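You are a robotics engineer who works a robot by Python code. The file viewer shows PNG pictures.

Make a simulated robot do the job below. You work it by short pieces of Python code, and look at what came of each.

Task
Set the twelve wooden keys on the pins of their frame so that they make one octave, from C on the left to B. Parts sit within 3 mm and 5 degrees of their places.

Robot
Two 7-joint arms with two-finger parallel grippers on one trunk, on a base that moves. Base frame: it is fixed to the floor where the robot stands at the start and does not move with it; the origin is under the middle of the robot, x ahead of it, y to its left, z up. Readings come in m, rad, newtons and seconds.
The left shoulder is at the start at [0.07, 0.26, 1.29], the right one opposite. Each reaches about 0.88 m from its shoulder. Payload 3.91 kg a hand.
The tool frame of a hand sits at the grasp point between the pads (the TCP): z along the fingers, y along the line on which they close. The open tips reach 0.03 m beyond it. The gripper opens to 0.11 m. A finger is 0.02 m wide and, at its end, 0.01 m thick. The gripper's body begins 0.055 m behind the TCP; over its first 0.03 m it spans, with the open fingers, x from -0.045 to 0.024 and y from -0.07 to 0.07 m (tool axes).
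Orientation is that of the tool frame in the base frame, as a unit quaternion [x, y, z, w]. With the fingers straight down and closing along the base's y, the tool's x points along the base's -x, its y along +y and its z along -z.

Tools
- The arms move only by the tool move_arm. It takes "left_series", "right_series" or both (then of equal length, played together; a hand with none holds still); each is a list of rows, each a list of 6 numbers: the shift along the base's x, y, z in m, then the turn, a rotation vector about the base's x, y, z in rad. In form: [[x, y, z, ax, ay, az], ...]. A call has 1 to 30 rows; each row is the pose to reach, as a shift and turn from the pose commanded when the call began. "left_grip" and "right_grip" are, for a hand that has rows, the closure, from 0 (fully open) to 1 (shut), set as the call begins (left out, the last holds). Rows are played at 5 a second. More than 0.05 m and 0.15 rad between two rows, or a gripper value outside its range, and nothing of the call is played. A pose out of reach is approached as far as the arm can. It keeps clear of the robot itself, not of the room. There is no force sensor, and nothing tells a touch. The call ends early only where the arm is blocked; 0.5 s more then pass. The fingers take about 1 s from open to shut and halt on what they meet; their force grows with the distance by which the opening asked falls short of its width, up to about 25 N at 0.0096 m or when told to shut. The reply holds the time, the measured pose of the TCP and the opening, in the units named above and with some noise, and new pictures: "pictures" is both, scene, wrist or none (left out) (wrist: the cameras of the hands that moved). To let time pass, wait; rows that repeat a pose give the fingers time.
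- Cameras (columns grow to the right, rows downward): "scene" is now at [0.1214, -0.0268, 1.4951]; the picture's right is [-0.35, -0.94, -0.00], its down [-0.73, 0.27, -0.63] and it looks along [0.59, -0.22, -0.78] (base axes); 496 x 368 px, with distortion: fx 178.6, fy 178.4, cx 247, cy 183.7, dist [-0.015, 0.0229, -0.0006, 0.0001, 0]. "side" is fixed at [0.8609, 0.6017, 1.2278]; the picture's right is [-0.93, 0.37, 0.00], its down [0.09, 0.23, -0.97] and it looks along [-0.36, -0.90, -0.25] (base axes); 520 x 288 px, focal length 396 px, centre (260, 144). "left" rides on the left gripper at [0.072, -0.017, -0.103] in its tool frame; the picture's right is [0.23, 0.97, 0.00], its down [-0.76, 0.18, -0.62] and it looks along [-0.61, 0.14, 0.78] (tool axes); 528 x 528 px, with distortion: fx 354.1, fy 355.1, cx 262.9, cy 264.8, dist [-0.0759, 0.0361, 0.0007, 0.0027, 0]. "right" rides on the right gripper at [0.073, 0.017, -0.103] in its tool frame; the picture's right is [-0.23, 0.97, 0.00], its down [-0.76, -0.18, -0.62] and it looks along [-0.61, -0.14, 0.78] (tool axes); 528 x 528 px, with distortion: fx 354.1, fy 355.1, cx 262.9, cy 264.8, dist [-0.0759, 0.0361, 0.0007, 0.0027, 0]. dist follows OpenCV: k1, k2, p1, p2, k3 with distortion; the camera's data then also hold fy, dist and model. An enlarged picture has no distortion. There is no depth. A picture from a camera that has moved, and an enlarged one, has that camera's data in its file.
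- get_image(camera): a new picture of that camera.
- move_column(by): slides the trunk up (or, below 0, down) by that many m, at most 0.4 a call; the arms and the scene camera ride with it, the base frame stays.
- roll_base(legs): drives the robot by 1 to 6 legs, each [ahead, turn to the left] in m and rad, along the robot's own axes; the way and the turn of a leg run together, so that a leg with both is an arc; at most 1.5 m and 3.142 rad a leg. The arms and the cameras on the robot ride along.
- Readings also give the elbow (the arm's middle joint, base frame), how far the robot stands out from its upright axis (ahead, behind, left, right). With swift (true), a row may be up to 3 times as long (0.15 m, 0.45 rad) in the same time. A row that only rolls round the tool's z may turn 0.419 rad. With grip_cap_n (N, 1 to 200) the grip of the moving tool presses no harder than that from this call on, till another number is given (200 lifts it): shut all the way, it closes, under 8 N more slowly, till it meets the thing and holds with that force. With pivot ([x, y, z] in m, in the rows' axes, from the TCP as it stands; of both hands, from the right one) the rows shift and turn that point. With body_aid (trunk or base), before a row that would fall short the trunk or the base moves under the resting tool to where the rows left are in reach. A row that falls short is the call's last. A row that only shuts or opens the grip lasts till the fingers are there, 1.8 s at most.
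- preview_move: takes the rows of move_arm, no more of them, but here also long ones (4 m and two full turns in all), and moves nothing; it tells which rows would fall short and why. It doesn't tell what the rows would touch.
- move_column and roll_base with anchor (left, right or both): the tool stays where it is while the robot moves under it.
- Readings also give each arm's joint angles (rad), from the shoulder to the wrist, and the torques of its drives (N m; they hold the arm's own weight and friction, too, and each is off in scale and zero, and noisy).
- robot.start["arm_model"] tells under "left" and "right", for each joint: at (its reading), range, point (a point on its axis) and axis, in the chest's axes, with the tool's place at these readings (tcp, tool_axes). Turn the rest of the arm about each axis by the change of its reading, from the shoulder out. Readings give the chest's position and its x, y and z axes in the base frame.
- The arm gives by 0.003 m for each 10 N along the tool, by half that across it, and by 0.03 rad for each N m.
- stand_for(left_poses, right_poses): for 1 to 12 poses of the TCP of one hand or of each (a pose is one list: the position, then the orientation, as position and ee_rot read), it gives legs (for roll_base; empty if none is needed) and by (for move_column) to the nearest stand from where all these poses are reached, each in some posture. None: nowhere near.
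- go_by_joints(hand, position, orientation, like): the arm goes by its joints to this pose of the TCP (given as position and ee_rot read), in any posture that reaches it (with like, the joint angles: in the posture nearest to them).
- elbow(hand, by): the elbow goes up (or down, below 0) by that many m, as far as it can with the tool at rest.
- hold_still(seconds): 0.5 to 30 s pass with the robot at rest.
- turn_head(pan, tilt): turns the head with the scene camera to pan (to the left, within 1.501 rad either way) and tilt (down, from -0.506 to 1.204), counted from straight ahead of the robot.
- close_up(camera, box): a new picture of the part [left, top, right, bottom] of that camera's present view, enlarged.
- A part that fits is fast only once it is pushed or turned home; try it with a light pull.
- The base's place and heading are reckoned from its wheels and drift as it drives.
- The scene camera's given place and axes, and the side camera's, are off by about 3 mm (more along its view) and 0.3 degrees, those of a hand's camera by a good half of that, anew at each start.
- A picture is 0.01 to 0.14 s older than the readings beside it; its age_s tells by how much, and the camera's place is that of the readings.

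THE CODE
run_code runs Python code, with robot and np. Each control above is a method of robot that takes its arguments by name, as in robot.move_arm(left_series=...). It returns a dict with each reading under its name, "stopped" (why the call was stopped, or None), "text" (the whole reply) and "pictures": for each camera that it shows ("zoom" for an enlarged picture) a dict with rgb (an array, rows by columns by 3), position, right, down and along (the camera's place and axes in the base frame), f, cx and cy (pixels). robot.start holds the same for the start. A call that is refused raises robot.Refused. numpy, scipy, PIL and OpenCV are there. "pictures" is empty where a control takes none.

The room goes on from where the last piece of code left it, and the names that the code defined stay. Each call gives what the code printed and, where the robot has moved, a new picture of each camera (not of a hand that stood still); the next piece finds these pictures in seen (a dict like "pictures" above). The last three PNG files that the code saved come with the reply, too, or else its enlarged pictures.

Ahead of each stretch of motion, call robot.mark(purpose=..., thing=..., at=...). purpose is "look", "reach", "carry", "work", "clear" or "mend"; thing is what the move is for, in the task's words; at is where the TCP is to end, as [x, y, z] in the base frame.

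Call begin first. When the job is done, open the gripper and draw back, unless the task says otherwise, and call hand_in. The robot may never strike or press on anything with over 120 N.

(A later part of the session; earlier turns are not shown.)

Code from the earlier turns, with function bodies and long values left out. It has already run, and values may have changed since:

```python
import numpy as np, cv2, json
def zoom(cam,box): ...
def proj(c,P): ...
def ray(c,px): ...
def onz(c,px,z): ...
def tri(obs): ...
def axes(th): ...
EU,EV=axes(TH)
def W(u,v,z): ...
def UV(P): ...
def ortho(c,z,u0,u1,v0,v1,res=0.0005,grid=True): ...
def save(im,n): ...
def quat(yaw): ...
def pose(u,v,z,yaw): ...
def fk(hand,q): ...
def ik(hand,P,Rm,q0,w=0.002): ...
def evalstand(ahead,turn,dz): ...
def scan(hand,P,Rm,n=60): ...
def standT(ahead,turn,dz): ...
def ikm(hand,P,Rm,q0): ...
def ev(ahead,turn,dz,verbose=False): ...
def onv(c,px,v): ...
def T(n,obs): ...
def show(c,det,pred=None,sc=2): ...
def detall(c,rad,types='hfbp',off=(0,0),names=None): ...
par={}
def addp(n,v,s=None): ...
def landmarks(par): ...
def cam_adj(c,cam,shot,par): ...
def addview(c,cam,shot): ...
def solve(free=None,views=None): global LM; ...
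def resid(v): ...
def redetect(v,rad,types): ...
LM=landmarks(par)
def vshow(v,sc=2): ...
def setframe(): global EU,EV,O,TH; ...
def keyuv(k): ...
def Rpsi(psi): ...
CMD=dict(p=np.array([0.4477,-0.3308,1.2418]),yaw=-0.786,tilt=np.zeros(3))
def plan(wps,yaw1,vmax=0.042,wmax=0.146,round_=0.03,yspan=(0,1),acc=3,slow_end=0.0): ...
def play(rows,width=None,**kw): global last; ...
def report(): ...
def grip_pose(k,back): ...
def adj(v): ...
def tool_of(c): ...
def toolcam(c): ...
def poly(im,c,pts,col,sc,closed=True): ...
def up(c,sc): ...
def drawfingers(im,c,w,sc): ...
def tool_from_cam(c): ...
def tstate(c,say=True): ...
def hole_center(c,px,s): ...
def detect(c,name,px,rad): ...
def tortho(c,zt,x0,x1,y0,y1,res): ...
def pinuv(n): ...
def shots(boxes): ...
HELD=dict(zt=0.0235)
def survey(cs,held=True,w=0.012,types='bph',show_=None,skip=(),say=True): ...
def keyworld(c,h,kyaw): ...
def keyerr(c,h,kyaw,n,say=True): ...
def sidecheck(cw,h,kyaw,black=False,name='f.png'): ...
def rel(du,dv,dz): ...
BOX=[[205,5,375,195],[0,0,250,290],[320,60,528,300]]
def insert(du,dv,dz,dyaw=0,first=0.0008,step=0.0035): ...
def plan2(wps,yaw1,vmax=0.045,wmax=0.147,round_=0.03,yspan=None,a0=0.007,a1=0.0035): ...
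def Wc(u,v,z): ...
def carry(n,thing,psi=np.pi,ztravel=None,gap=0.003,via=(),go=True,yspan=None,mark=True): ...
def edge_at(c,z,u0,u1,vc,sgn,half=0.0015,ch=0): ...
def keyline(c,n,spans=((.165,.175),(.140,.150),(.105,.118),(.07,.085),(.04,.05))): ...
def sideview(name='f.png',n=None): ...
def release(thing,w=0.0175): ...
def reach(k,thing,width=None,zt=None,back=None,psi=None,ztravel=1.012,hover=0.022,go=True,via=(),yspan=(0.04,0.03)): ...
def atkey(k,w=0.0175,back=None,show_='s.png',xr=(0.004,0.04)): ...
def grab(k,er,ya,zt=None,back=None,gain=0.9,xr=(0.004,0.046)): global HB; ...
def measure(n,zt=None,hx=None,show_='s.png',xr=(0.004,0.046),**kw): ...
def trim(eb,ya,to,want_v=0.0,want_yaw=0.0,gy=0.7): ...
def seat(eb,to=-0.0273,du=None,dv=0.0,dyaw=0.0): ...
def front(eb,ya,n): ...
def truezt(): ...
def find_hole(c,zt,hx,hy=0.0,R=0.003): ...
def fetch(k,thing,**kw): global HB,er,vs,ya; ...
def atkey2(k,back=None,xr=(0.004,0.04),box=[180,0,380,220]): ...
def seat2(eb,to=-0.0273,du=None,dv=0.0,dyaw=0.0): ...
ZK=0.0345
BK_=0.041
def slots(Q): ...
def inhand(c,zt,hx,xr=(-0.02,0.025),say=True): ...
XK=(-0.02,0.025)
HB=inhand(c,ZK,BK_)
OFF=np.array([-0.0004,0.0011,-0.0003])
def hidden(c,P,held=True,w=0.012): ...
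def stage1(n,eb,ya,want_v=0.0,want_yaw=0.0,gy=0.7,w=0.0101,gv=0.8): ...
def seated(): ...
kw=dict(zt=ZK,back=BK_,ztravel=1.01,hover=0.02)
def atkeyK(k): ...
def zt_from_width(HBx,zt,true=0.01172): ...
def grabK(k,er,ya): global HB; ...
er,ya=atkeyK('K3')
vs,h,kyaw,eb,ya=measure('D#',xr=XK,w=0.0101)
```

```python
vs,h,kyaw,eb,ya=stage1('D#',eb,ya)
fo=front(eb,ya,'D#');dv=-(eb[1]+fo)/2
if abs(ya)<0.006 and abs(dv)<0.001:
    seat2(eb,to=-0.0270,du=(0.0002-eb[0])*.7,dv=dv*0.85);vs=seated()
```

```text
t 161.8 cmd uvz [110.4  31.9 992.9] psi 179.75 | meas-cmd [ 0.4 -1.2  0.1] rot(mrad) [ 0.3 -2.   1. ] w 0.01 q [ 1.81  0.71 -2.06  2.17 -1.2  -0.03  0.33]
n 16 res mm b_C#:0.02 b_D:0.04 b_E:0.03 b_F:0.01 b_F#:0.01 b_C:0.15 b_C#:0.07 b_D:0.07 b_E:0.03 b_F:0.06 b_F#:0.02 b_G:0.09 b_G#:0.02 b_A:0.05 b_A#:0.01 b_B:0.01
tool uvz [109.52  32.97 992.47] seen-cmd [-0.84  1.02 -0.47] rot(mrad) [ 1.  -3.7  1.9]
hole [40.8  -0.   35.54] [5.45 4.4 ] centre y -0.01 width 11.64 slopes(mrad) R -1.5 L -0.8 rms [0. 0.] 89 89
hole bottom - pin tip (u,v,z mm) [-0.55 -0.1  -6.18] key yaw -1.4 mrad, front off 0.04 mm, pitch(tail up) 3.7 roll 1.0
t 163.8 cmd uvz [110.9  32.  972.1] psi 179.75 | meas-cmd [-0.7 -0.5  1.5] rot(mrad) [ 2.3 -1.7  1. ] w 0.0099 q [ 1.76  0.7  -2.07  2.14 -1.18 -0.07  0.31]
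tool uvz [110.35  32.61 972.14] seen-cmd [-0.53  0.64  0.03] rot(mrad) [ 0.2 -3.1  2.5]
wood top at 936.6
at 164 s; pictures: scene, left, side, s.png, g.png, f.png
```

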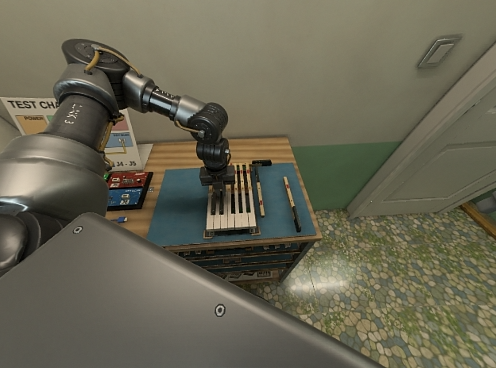

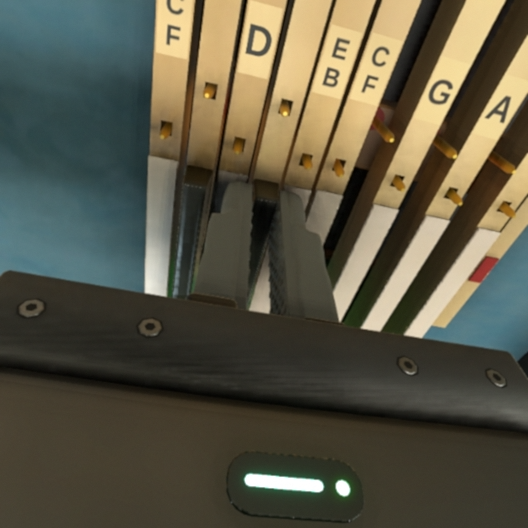

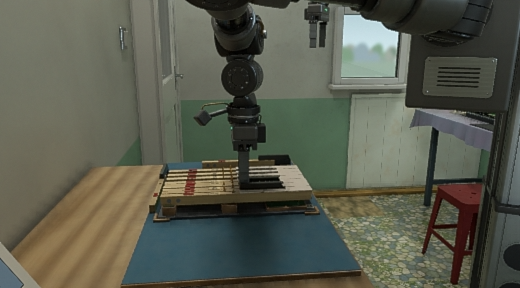

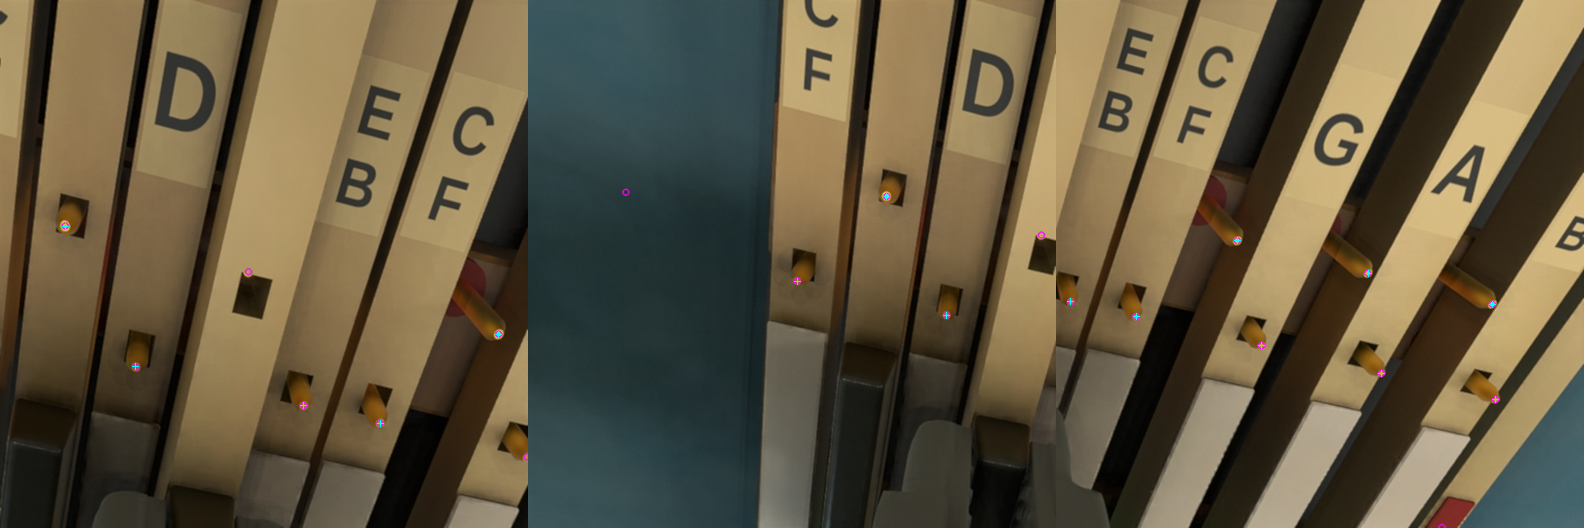

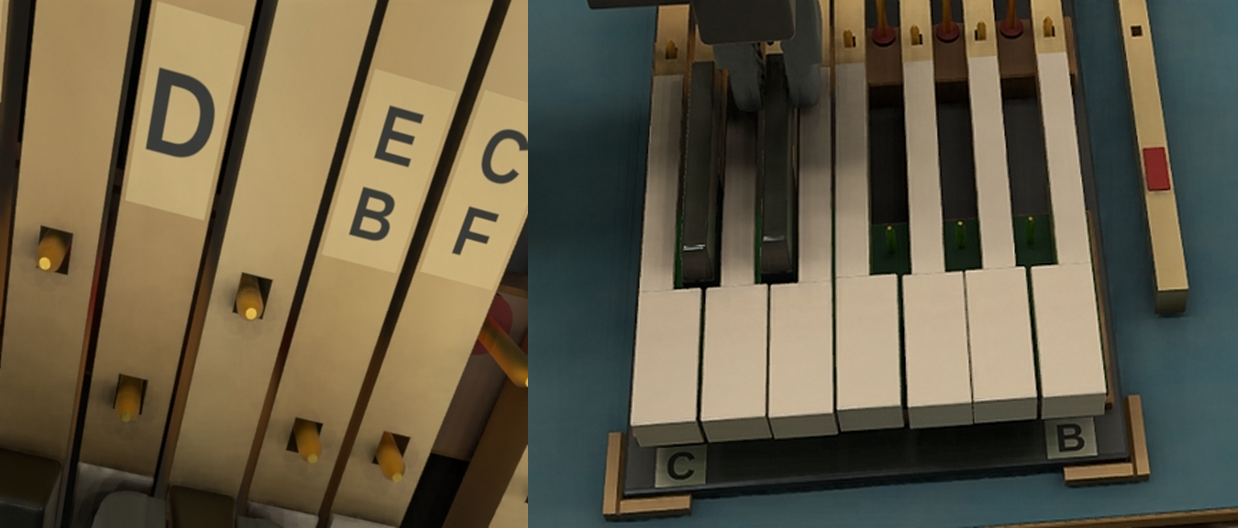

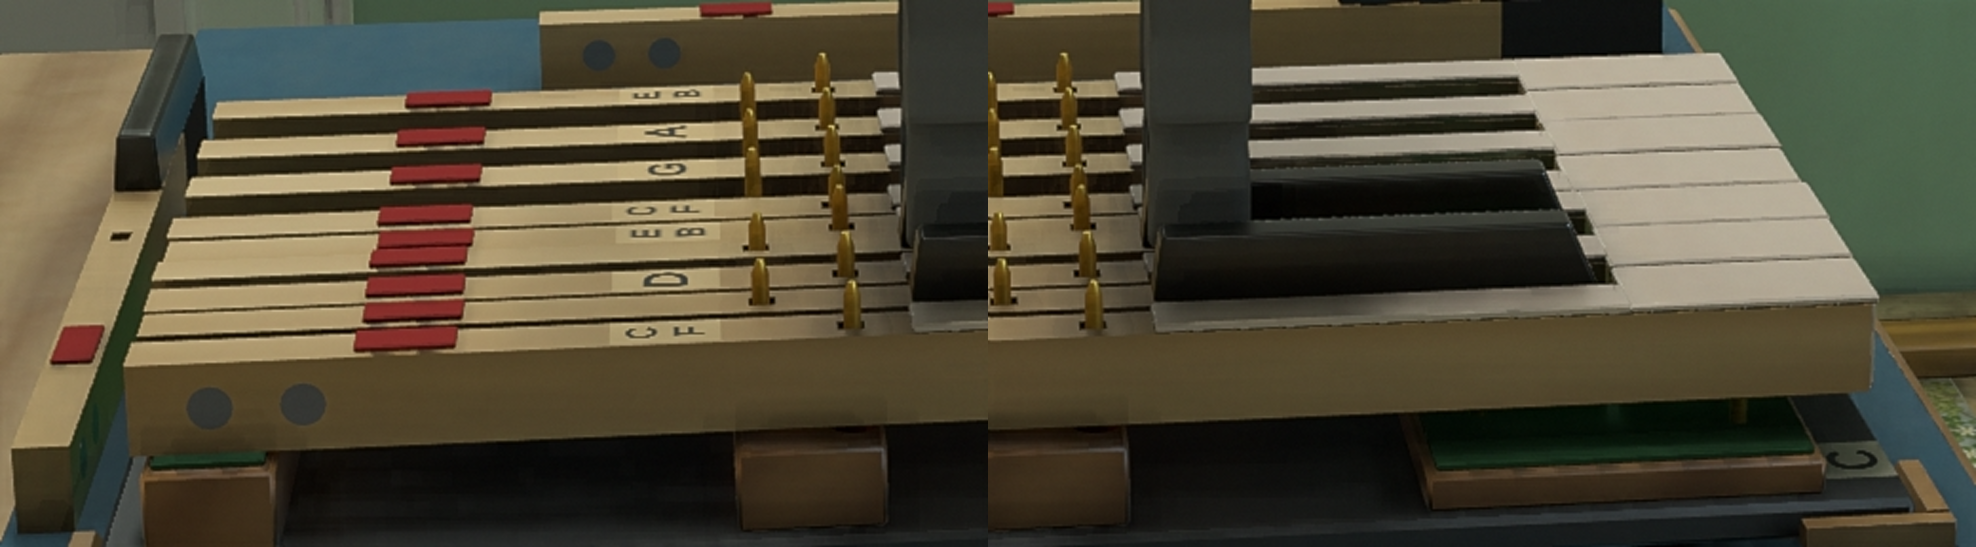

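```python
release('black key D#',0.017)
reach('K4','black key for F#',**kw)
er,ya=atkey2('K4',back=BK_,xr=XK,box=[200,0,370,170]);er[2]+=0.0002
grabK('K4',er,ya)
carry('F#','black key F#',psi=np.pi+HB[1]-0.003)
vs,h,kyaw,eb,ya=measure('F#',xr=XK,w=0.0101)
```

```text
t 164.6 cmd uvz [110.9  32.  972.1] psi 179.75 | meas-cmd [-1.1  0.7  1.3] rot(mrad) [ 2.3 -1.7  1. ] w 0.0167 q [ 1.76  0.7  -2.07  2.14 -1.18 -0.08  0.31]
t 168.6 cmd uvz [  40.7 -235.6  963. ] psi 180.03 | meas-cmd [-2.5 -0.5  1.2] rot(mrad) [ 0.3 -2.  -4. ] w 0.0167 q [ 1.68 -0.03 -1.98  1.54 -1.17  0.12  0.5 ]
tool [  39.1048 -234.9823  963.5413]
hole [41.19 -0.3  55.42] [5.5 4.5] centre y -0.32 width 11.76 slopes(mrad) R -3.0 L -2.6 rms [0. 0.] 88 88
expected [42.09 -0.48 55.42] to go (u,v) mm 0.34 0.49 tool above key top 55.31 yaw to go 3.3
t 170.2 cmd uvz [  41.  -235.2  942.4] psi 180.03 | meas-cmd [-0.3  0.7 -1.8] rot(mrad) [ 0.3 -2.  -4. ] w 0.0167 q [ 1.65 -0.03 -2.    1.52 -1.15  0.09  0.48]
t 171.0 cmd uvz [  41.  -235.2  942.4] psi 180.03 | meas-cmd [-0.1  0.3 -2.1] rot(mrad) [ 0.6 -4.   3.9] w 0.0101 q [ 1.64 -0.03 -2.    1.51 -1.15  0.09  0.48]
hole [39.35  0.3  34.5 ] [5.5 4.5] centre y 0.31 width 11.77 slopes(mrad) R 3.3 L 3.8 rms [0. 0.] 88 88
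grip height by width 33.92
hole [39.45  0.27 34.11] [5.5  4.45] centre y 0.27 width 11.74 slopes(mrad) R 3.3 L 3.8 rms [0. 0.] 88 88
t 175.3 cmd uvz [ 112.    -9.2 1001.3] psi 180.03 | meas-cmd [ 0.5  1.2 -0.7] rot(mrad) [ 0.3 -2.   5.9] w 0.01 q [ 1.79  0.61 -2.01  2.08 -1.21  0.01  0.37]
n 15 res mm b_E:0.13 b_F:0.04 b_G:0.06 b_G#:0.01 b_A:0.11 b_C:0.01 b_C#:0.04 b_D:0.03 b_D#:0.06 b_E:0.10 b_F:0.01 b_G#:0.01 b_A:0.07 b_A#:0.06 h_K2:0.01
tool uvz [ 112.25   -7.81 1000.65] seen-cmd [ 0.24  1.39 -0.62] rot(mrad) [ 0.5 -1.8  6.1]
hole [39.47  0.15 34.11] [5.45 4.4 ] centre y 0.15 width 11.69 slopes(mrad) R 0.3 L 1.0 rms [0.01 0.  ] 77 89
hole bottom - pin tip (u,v,z mm) [0.76 0.71 3.36] key yaw 6.0 mrad, front off 0.12 mm, pitch(tail up) 1.8 roll 0.5
at 175 s; pictures: scene, left, side, s.png
```

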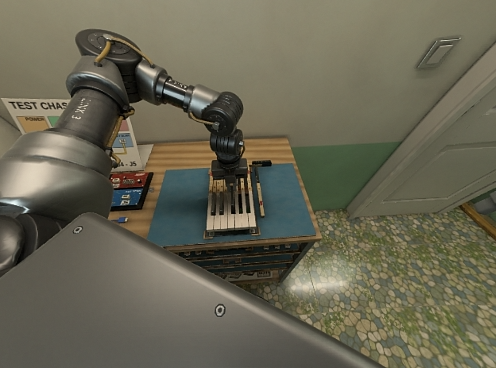

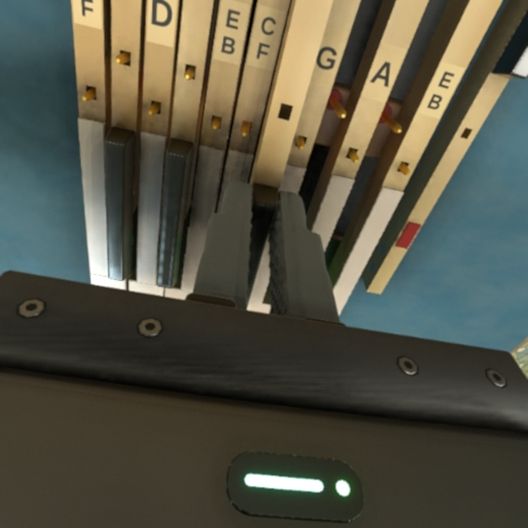

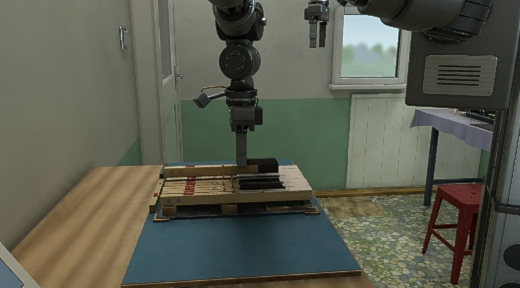

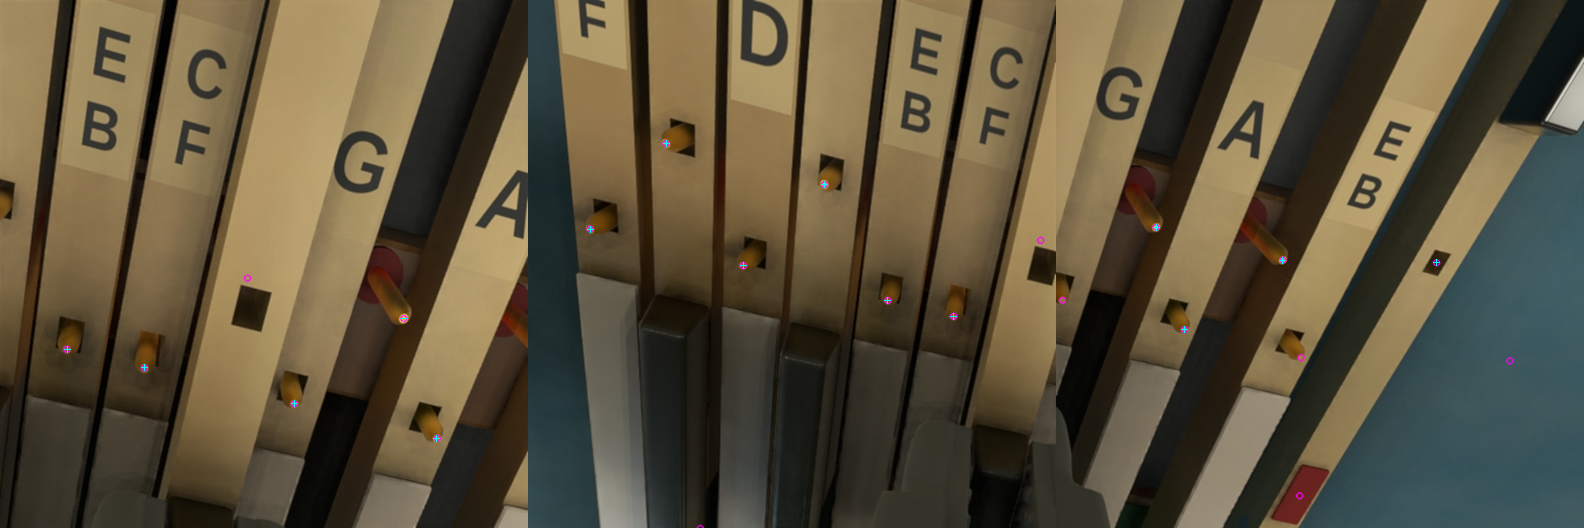

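```python
vs,h,kyaw,eb,ya=stage1('F#',eb,ya,want_v=-0.0002,want_yaw=-0.0015,gy=0.65)
print('front',front(eb,ya,'F#')*1000,'tail',(eb[1]+0.123*ya)*1000)
```

```text
t 177.2 cmd uvz [111.6  -9.7 992.7] psi 179.75 | meas-cmd [ 1.9 -0.3  0.3] rot(mrad) [ 2.3 -1.7  0.9] w 0.01 q [ 1.79  0.6  -2.03  2.07 -1.19 -0.    0.36]
n 14 res mm b_E:0.20 b_F:0.08 b_G:0.04 b_G#:0.02 b_A:0.13 b_C:0.05 b_C#:0.07 b_D:0.15 b_D#:0.03 b_E:0.19 b_G#:0.03 b_A:0.10 b_A#:0.05 h_K2:0.01
tool uvz [112.2   -8.79 992.61] seen-cmd [ 0.64  0.95 -0.09] rot(mrad) [ 1.3 -1.   2.4]
hole [39.5   0.1  34.11] [5.4 4.4] centre y 0.10 width 11.69 slopes(mrad) R -0.9 L -0.1 rms [0.01 0.  ] 76 88
hole bottom - pin tip (u,v,z mm) [ 0.69 -0.52 -4.71] key yaw -1.4 mrad, front off -0.38 mm, pitch(tail up) 1.0 roll 1.3
front -0.382293127449097 tail -0.6902158045246153
at 177 s; pictures: scene, left, side, s.png
```

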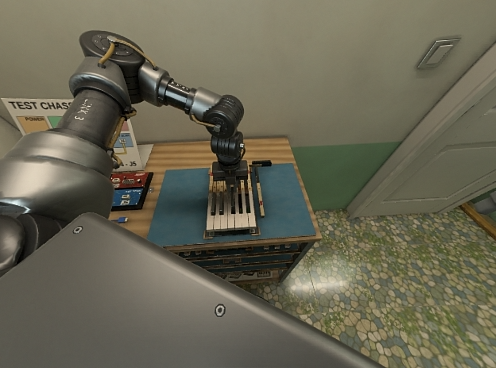

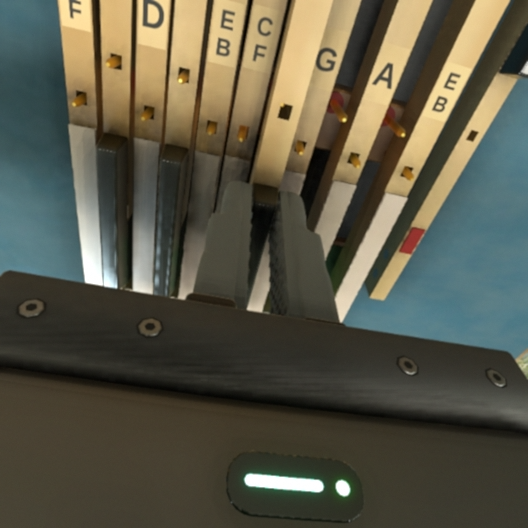

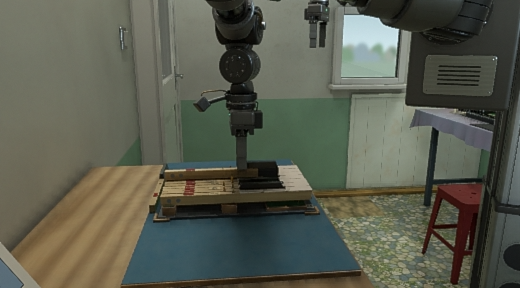

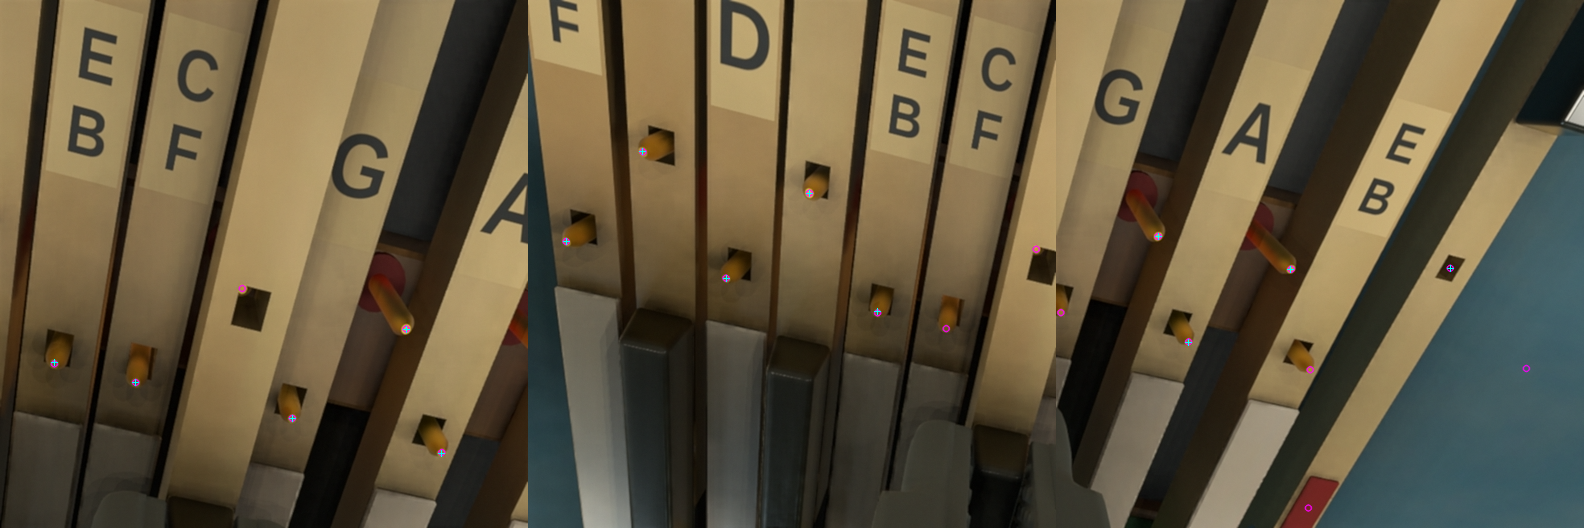

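```python
seat2(eb,to=-0.0268,du=-0.0004,dv=0.0002);vs=seated()
OFF1=OFF.copy()
u,v,a=keyuv('K2')
for psi in (a-np.pi,a+np.pi):
    rows=reach('K2','',go=False,psi=psi,zt=ZK,back=BK_,ztravel=1.01,hover=0.0,yspan=(0.02,0.04));print(len(rows))
    print(robot.preview_move(left_series=rows[-30:].tolist())['text'])
```

```text
t 179.5 cmd uvz [111.2  -9.5 970.6] psi 179.75 | meas-cmd [-0.3  0.1  0.9] rot(mrad) [2.  0.3 0.9] w 0.01 q [ 1.74  0.59 -2.05  2.05 -1.17 -0.05  0.34]
tool uvz [111.15  -8.85 970.41] seen-cmd [-0.01  0.69 -0.21] rot(mrad) [ 1.4 -1.3  2.2]
wood top at 936.3
29
every row is in reach
29
left hand would fall short: row 24, 25, 26, 27, 28, 29 (row 24: joint 5, 7 at its end (1 is at the shoulder); short by 0.013 m and 0.087 rad; another posture of the arm reaches the last pose; with body_aid the robot looks for a place from which the rows are in reach)
at 180 s; pictures: scene, left, side, g.png, f.png
```

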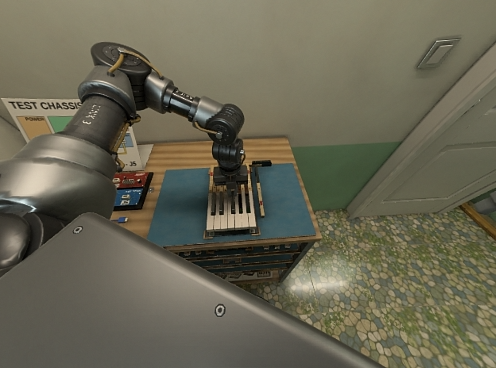

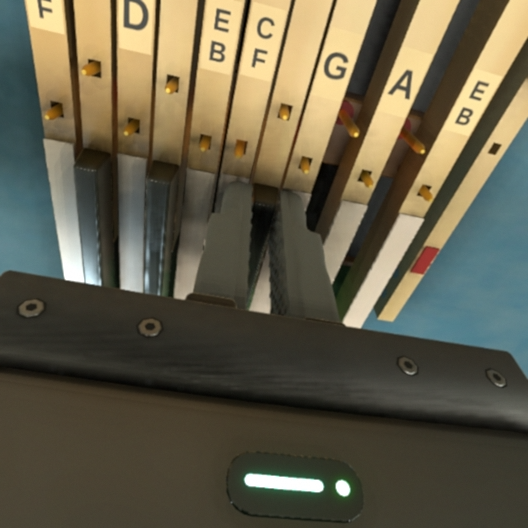

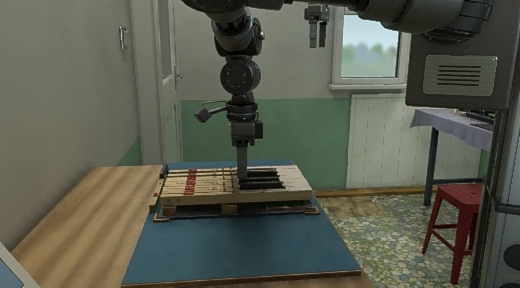

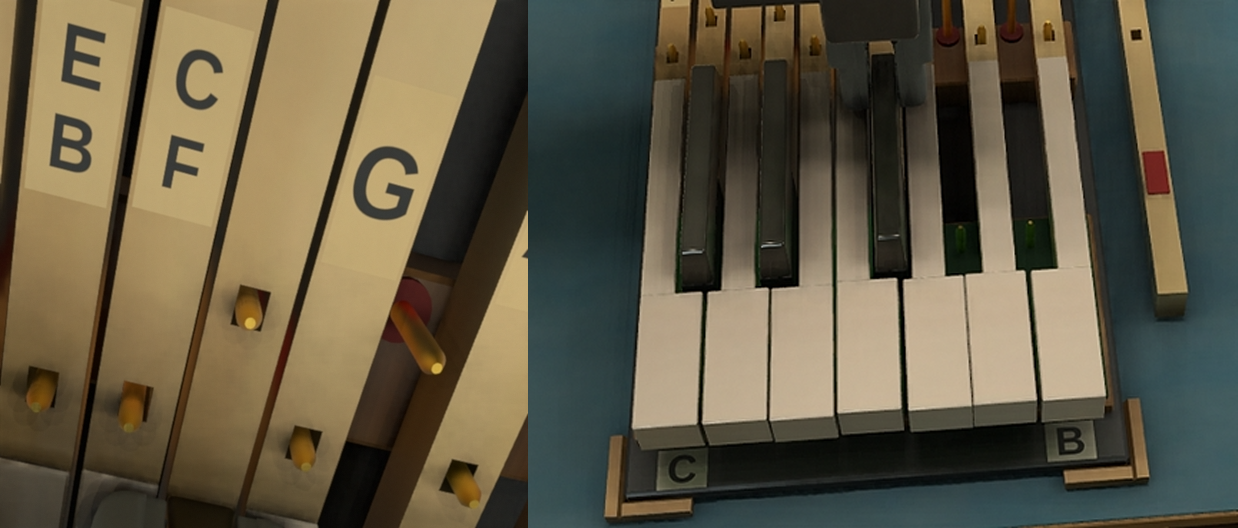

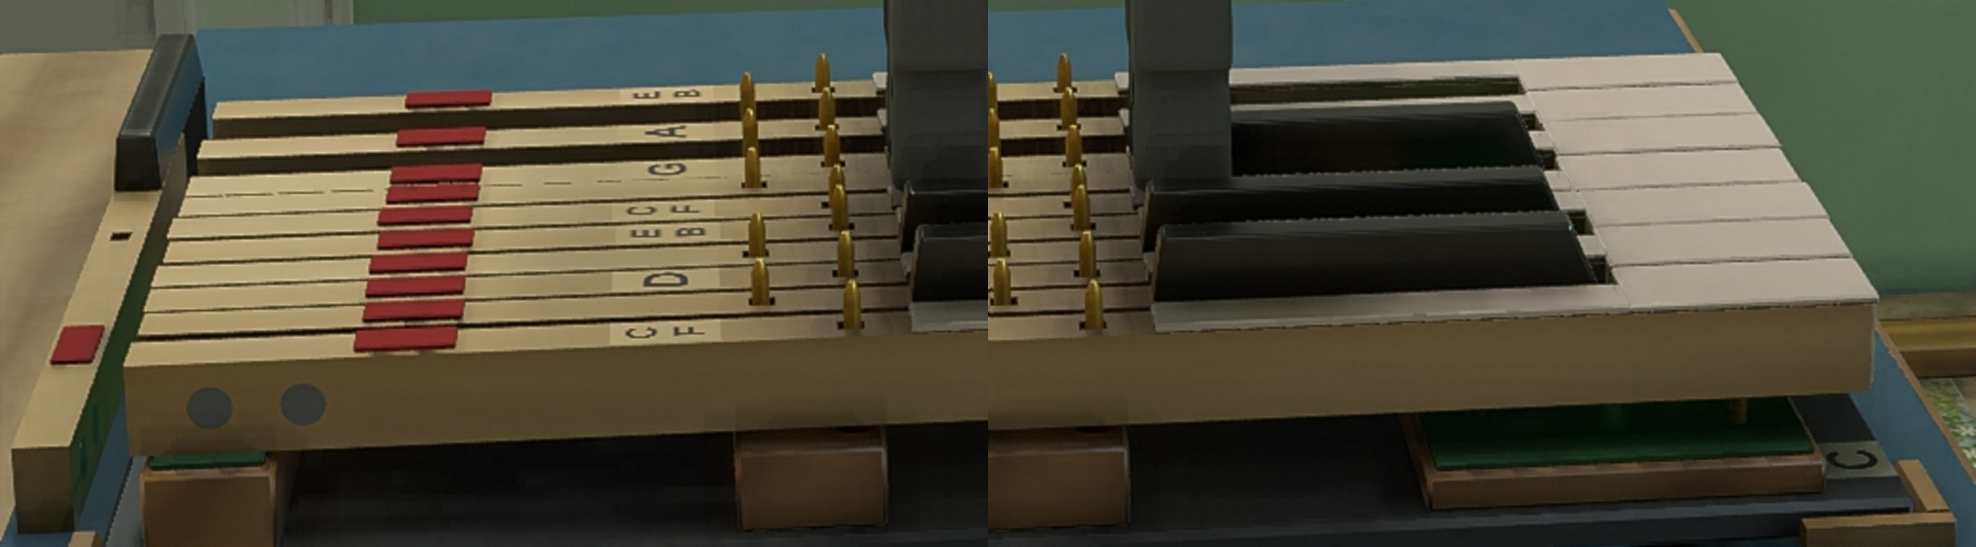

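```python
release('black key F#',0.017)
OFF=np.array([-0.0012,0.0010,-0.0002])
reach('K2','black key for G#',psi=a-np.pi,zt=ZK,back=BK_,ztravel=1.01,hover=0.02,yspan=(0.025,0.025));OFF=OFF1
print(last['left_elbow'])
er,ya=atkeyK('K2')
```

```text
t 180.3 cmd uvz [111.2  -9.5 970.6] psi 179.75 | meas-cmd [-0.3 -0.   0.9] rot(mrad) [2.  0.3 0.9] w 0.0174 q [ 1.74  0.59 -2.05  2.05 -1.17 -0.05  0.34]
t 186.5 cmd uvz [ 193.5 -117.3  962.9] psi -0.32 | meas-cmd [-0.2 -0.5 -0.9] rot(mrad) [ 4.2 -1.4  2.1] w 0.0174 q [ 1.82  0.25 -2.32  1.51 -0.9   0.28 -2.95]
[0.6383, -0.1127, 1.3577]
n 4 res mm b_G#:0.07 b_A:0.05 b_A#:0.03 b_B:0.18
tool uvz [ 191.64 -116.76  962.32] seen-cmd [-1.89  0.51 -0.61] rot(mrad) [4.2 2.3 2. ]
hole [40.14  0.47 54.18] [5.5  4.45] centre y 0.43 width 11.75 slopes(mrad) R 1.8 L 3.7 rms [0.   0.01] 83 71
expected [40.19  0.35 54.18] to go (u,v) mm 0.74 0.56 tool above key top 54.09 yaw to go -2.3
at 187 s; pictures: scene, left, side, 392_zoom.png, 393_zoom.png, 394_zoom.png
```

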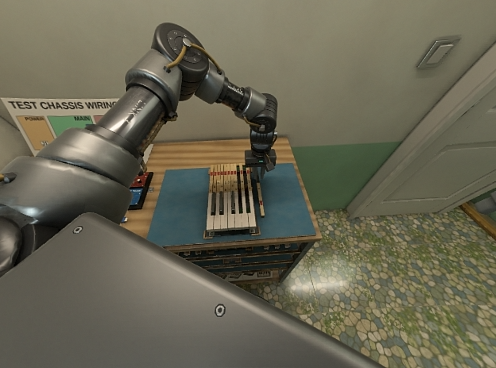

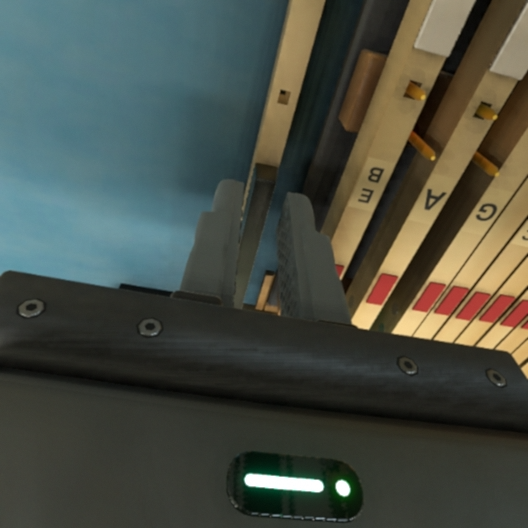

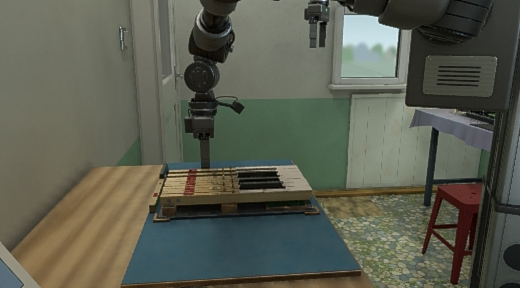

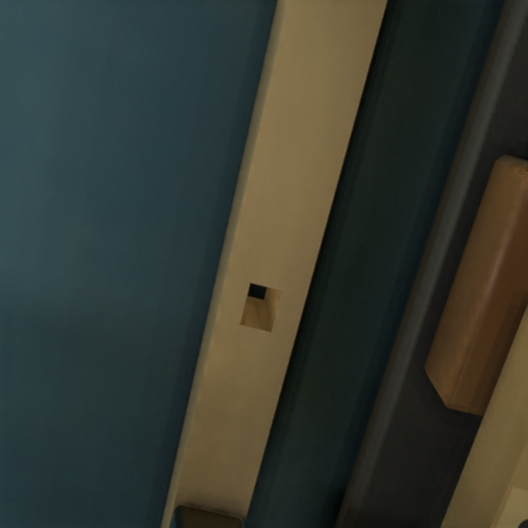

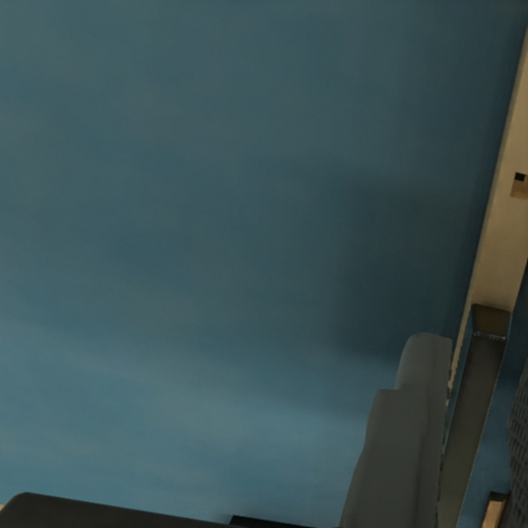

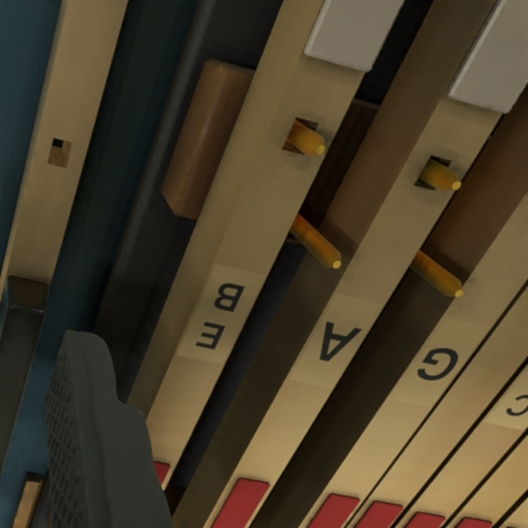

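```python
grabK('K2',er,ya)
rows=carry('G#','',go=False,psi=np.pi+HB[1]-0.0005,yspan=(0.058,0.018));print(len(rows),np.abs(np.diff(rows,axis=0)).max(0))
print(np.round(np.c_[UV(CMD['p']+rows[:,:3])*1000,np.rad2deg(rows[:,5])],0).tolist())
print(robot.preview_move(left_series=rows[-30:].tolist())['text'])
```

```text
t 188.0 cmd uvz [ 194.2 -116.8  943.3] psi -0.32 | meas-cmd [-0.1 -0.5  1.2] rot(mrad) [ 4.2 -1.4  2.1] w 0.0174 q [ 1.78  0.24 -2.34  1.48 -0.88  0.26 -2.96]
t 188.6 cmd uvz [ 194.2 -116.8  943.3] psi -0.32 | meas-cmd [ 0.1 -0.7  1.4] rot(mrad) [ 4.2 -1.4  2.1] w 0.0098 q [ 1.78  0.24 -2.34  1.48 -0.88  0.26 -2.96]
hole [41.17  0.07 34.5 ] [5.45 4.45] centre y 0.05 width 11.80 slopes(mrad) R 2.3 L 12.3 rms [0.   0.06] 71 87
grip height by width 33.54
hole [41.32 -0.   33.86] [5.45 4.4 ] centre y -0.05 width 11.75 slopes(mrad) R 2.3 L 12.1 rms [0.   0.06] 71 87
30 [0.003  0.0052 0.0205 0.     0.     0.1438]
[[194.0, -117.0, 947.0, 0.0], [194.0, -117.0, 956.0, 0.0], [194.0, -117.0, 970.0, 0.0], [194.0, -117.0, 991.0, 0.0], [194.0, -116.0, 1006.0, 7.0], [192.0, -115.0, 1012.0, 15.0], [190.0, -113.0, 1017.0, 23.0], [187.0, -110.0, 1021.0, 32.0], [183.0, -106.0, 1024.0, 40.0], [179.0, -102.0, 1026.0, 48.0], [175.0, -98.0, 1027.0, 56.0], [171.0, -94.0, 1027.0, 64.0], [166.0, -90.0, 1027.0, 73.0], [162.0, -86.0, 1027.0, 81.0], [158.0, -82.0, 1027.0, 89.0], [153.0, -78.0, 1027.0, 97.0], [149.0, -74.0, 1027.0, 106.0], [145.0, -69.0, 1027.0, 114.0], [140.0, -65.0, 1027.0, 122.0], [136.0, -61.0, 1027.0, 130.0], [132.0, -57.0, 1027.0, 139.0], [127.0, -53.0, 1027.0, 147.0], [123.0, -49.0, 1027.0, 155.0], [119.0, -45.0, 1026.0, 163.0], [115.0, -41.0, 1023.0, 172.0], [111.0, -37.0, 1016.0, 179.0], [110.0, -37.0, 1009.0, 180.0], [110.0, -36.0, 1005.0, 180.0], [110.0, -36.0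, 1002.0, 180.0], [110.0, -36.0, 1001.0, 180.0]]
every row is in reach
at 189 s; pictures: scene, left, side, 398_zoom.png
```

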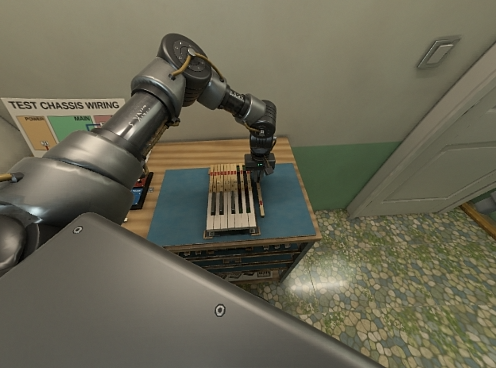

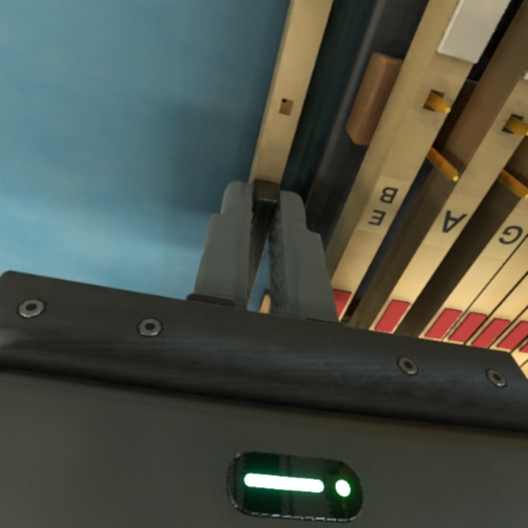

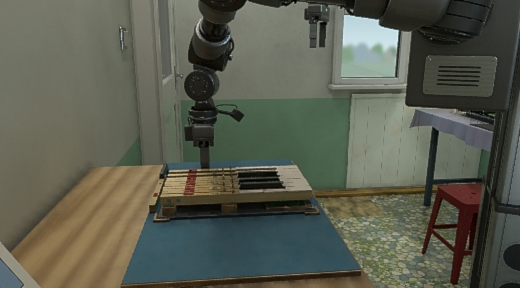

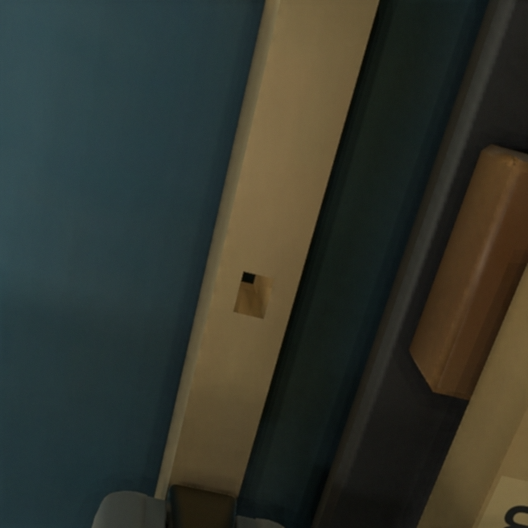

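```python
zt=truezt();HELD['zt']=zt
HB=inhand(zoom('left',BOX[0]),zt,BK_)
carry('G#','black key G#',psi=np.pi+0.0005,yspan=(0.060,0.018))
vs,h,kyaw,eb,ya=measure('G#',xr=XK,w=0.0101)
sidecheck(adj(vs[0]),h,kyaw,black=True)
```

```text
n 3 res mm b_G#:0.04 b_A#:0.02 b_B:0.04
tool uvz [ 192.5  -115.95  943.14] seen-cmd [-1.69  0.81 -0.21] rot(mrad) [ 4.5 -1.1  1.9]
grip height 34.91
hole [41.07  0.12 34.91] [5.45 4.45] centre y 0.12 width 11.79 slopes(mrad) R 2.3 L 8.0 rms [0.   0.03] 83 65
t 194.8 cmd uvz [ 110.4  -36.4 1002.1] psi 180.03 | meas-cmd [-0.4 -0.5  1. ] rot(mrad) [1.4 4.2 0. ] w 0.0098 q [ 1.78  0.54 -1.98  2.03 -1.22  0.04  0.39]
n 13 res mm b_F#:0.05 b_G:0.03 b_A:0.02 b_A#:0.03 b_B:0.04 b_D:0.05 b_D#:0.10 b_E:0.04 b_F:0.02 b_F#:0.03 b_G:0.06 b_A#:0.04 b_B:0.05
tool uvz [ 110.28  -35.52 1003.08] seen-cmd [-0.1   0.84  1.02] rot(mrad) [0.6 3.6 2.4]
hole [41.12  0.05 34.91] [5.4 4.4] centre y 0.04 width 11.63 slopes(mrad) R 0.7 L 1.3 rms [0.01 0.  ] 72 88
hole bottom - pin tip (u,v,z mm) [ 0.16 -0.03  4.78] key yaw 1.9 mrad, front off -0.22 mm, pitch(tail up) -3.6 roll 0.6
at 195 s; pictures: scene, left, side, s.png, f.png
```

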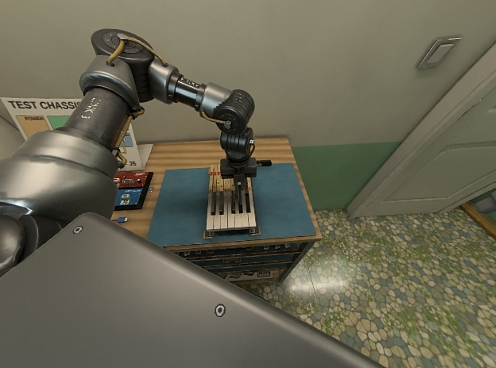

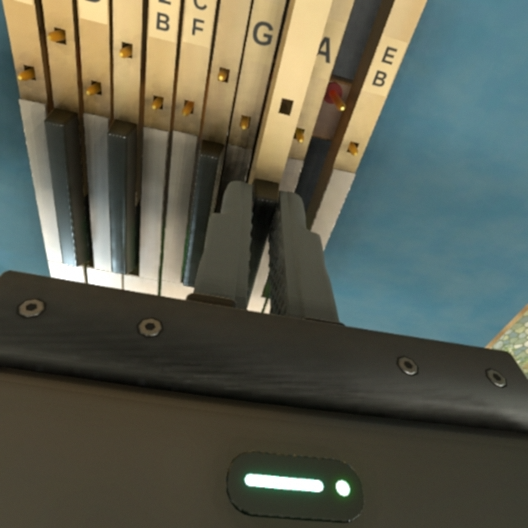

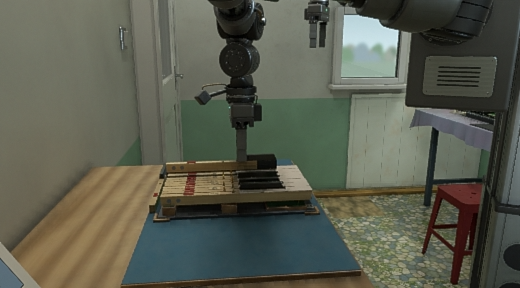

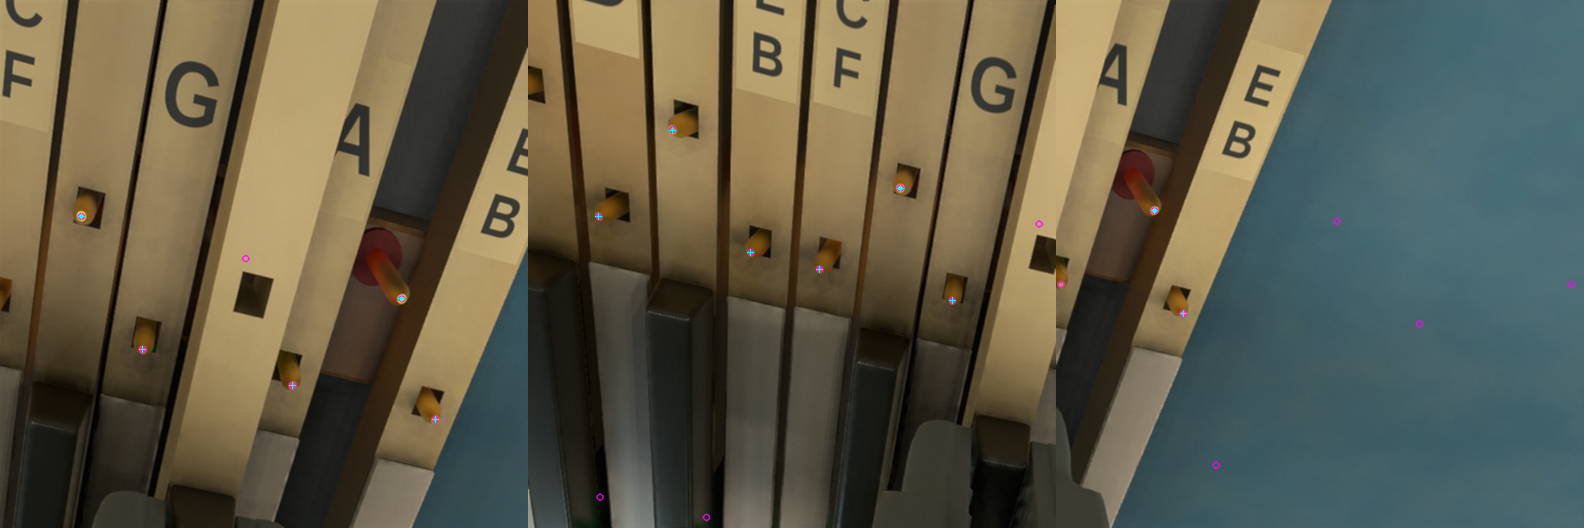

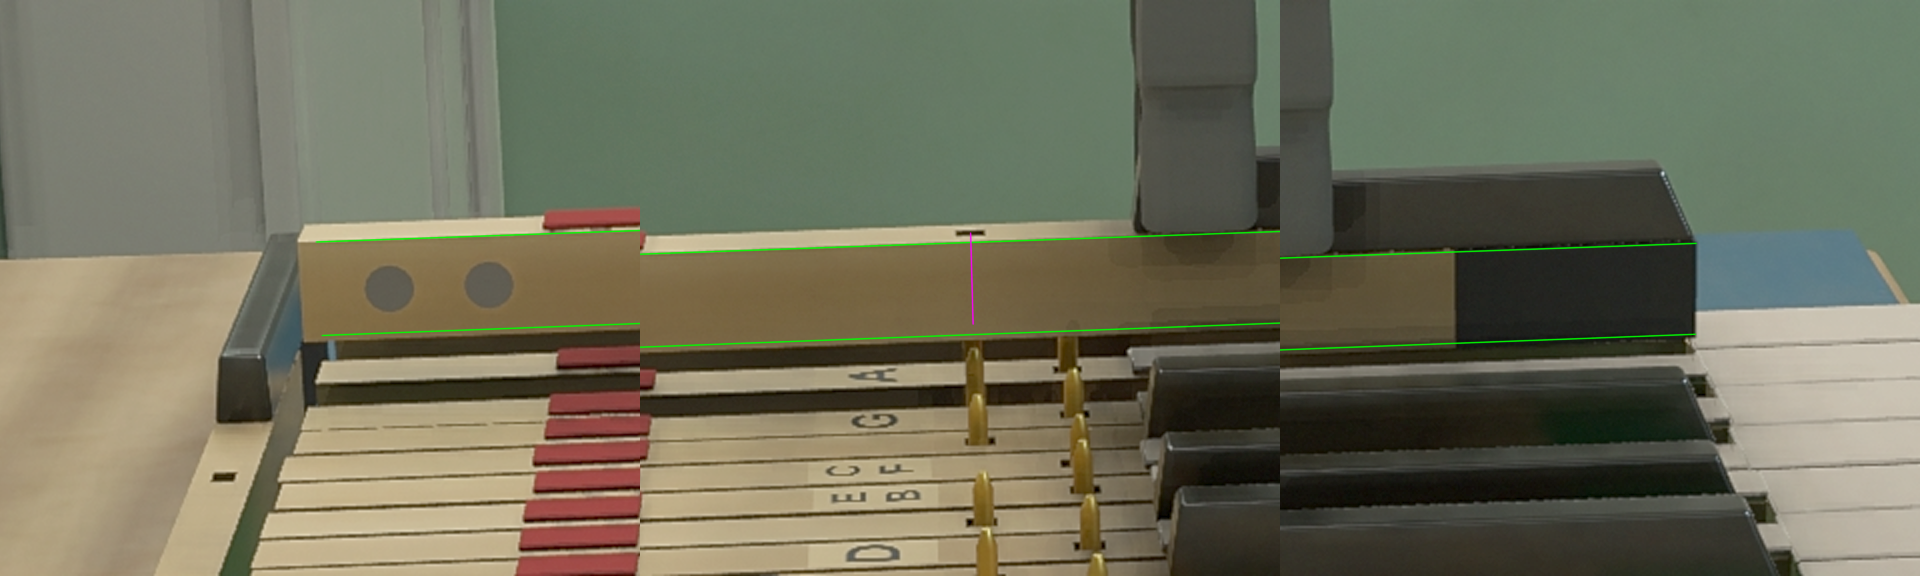

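```python
vs,h,kyaw,eb,ya=stage1('G#',eb,ya,want_v=-0.0001,want_yaw=0.0012)
fo=front(eb,ya,'G#');tl=eb[1]+0.123*ya;print('front',fo*1000,'tail',tl*1000)
dv=-0.0001-(fo+tl)/2
if abs(ya-0.0012)<0.004 and abs(dv)<0.0009:
    seat2(eb,to=-0.0270,du=(0.0002-eb[0])*.7,dv=dv*0.85);vs=seated()
```

```text
t 196.9 cmd uvz [110.4 -36.4 992.1] psi 180.03 | meas-cmd [-0.2  0.5  0.5] rot(mrad) [1.7 2.3 2. ] w 0.0098 q [ 1.76  0.54 -1.99  2.02 -1.21  0.02  0.38]
n 13 res mm b_F#:0.06 b_G:0.06 b_A:0.08 b_A#:0.05 b_B:0.09 b_D:0.04 b_D#:0.10 b_E:0.09 b_F:0.08 b_F#:0.04 b_G:0.16 b_A#:0.04 b_B:0.13
tool uvz [110.32 -35.49 991.77] seen-cmd [-0.1   0.92 -0.31] rot(mrad) [1.  2.3 1.8]
hole [41.15  0.05 34.91] [5.45 4.4 ] centre y 0.04 width 11.63 slopes(mrad) R 0.8 L 1.1 rms [0.01 0.  ] 83 89
hole bottom - pin tip (u,v,z mm) [ 0.29  0.   -6.48] key yaw 1.4 mrad, front off -0.14 mm, pitch(tail up) -2.3 roll 1.0
front -0.1354307397161872 tail 0.17340617314277323
t 199.0 cmd uvz [110.4 -36.5 971.6] psi 180.03 | meas-cmd [-0.5  1.  -0.9] rot(mrad) [0. 0. 0.] w 0.0098 q [ 1.72  0.53 -2.    2.   -1.19 -0.03  0.36]
tool uvz [110.46 -35.38 970.93] seen-cmd [ 0.1   1.12 -0.63] rot(mrad) [ 1.  -1.5  0.7]
wood top at 936.0
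at 199 s; pictures: scene, left, side, s.png, g.png, f.png
```

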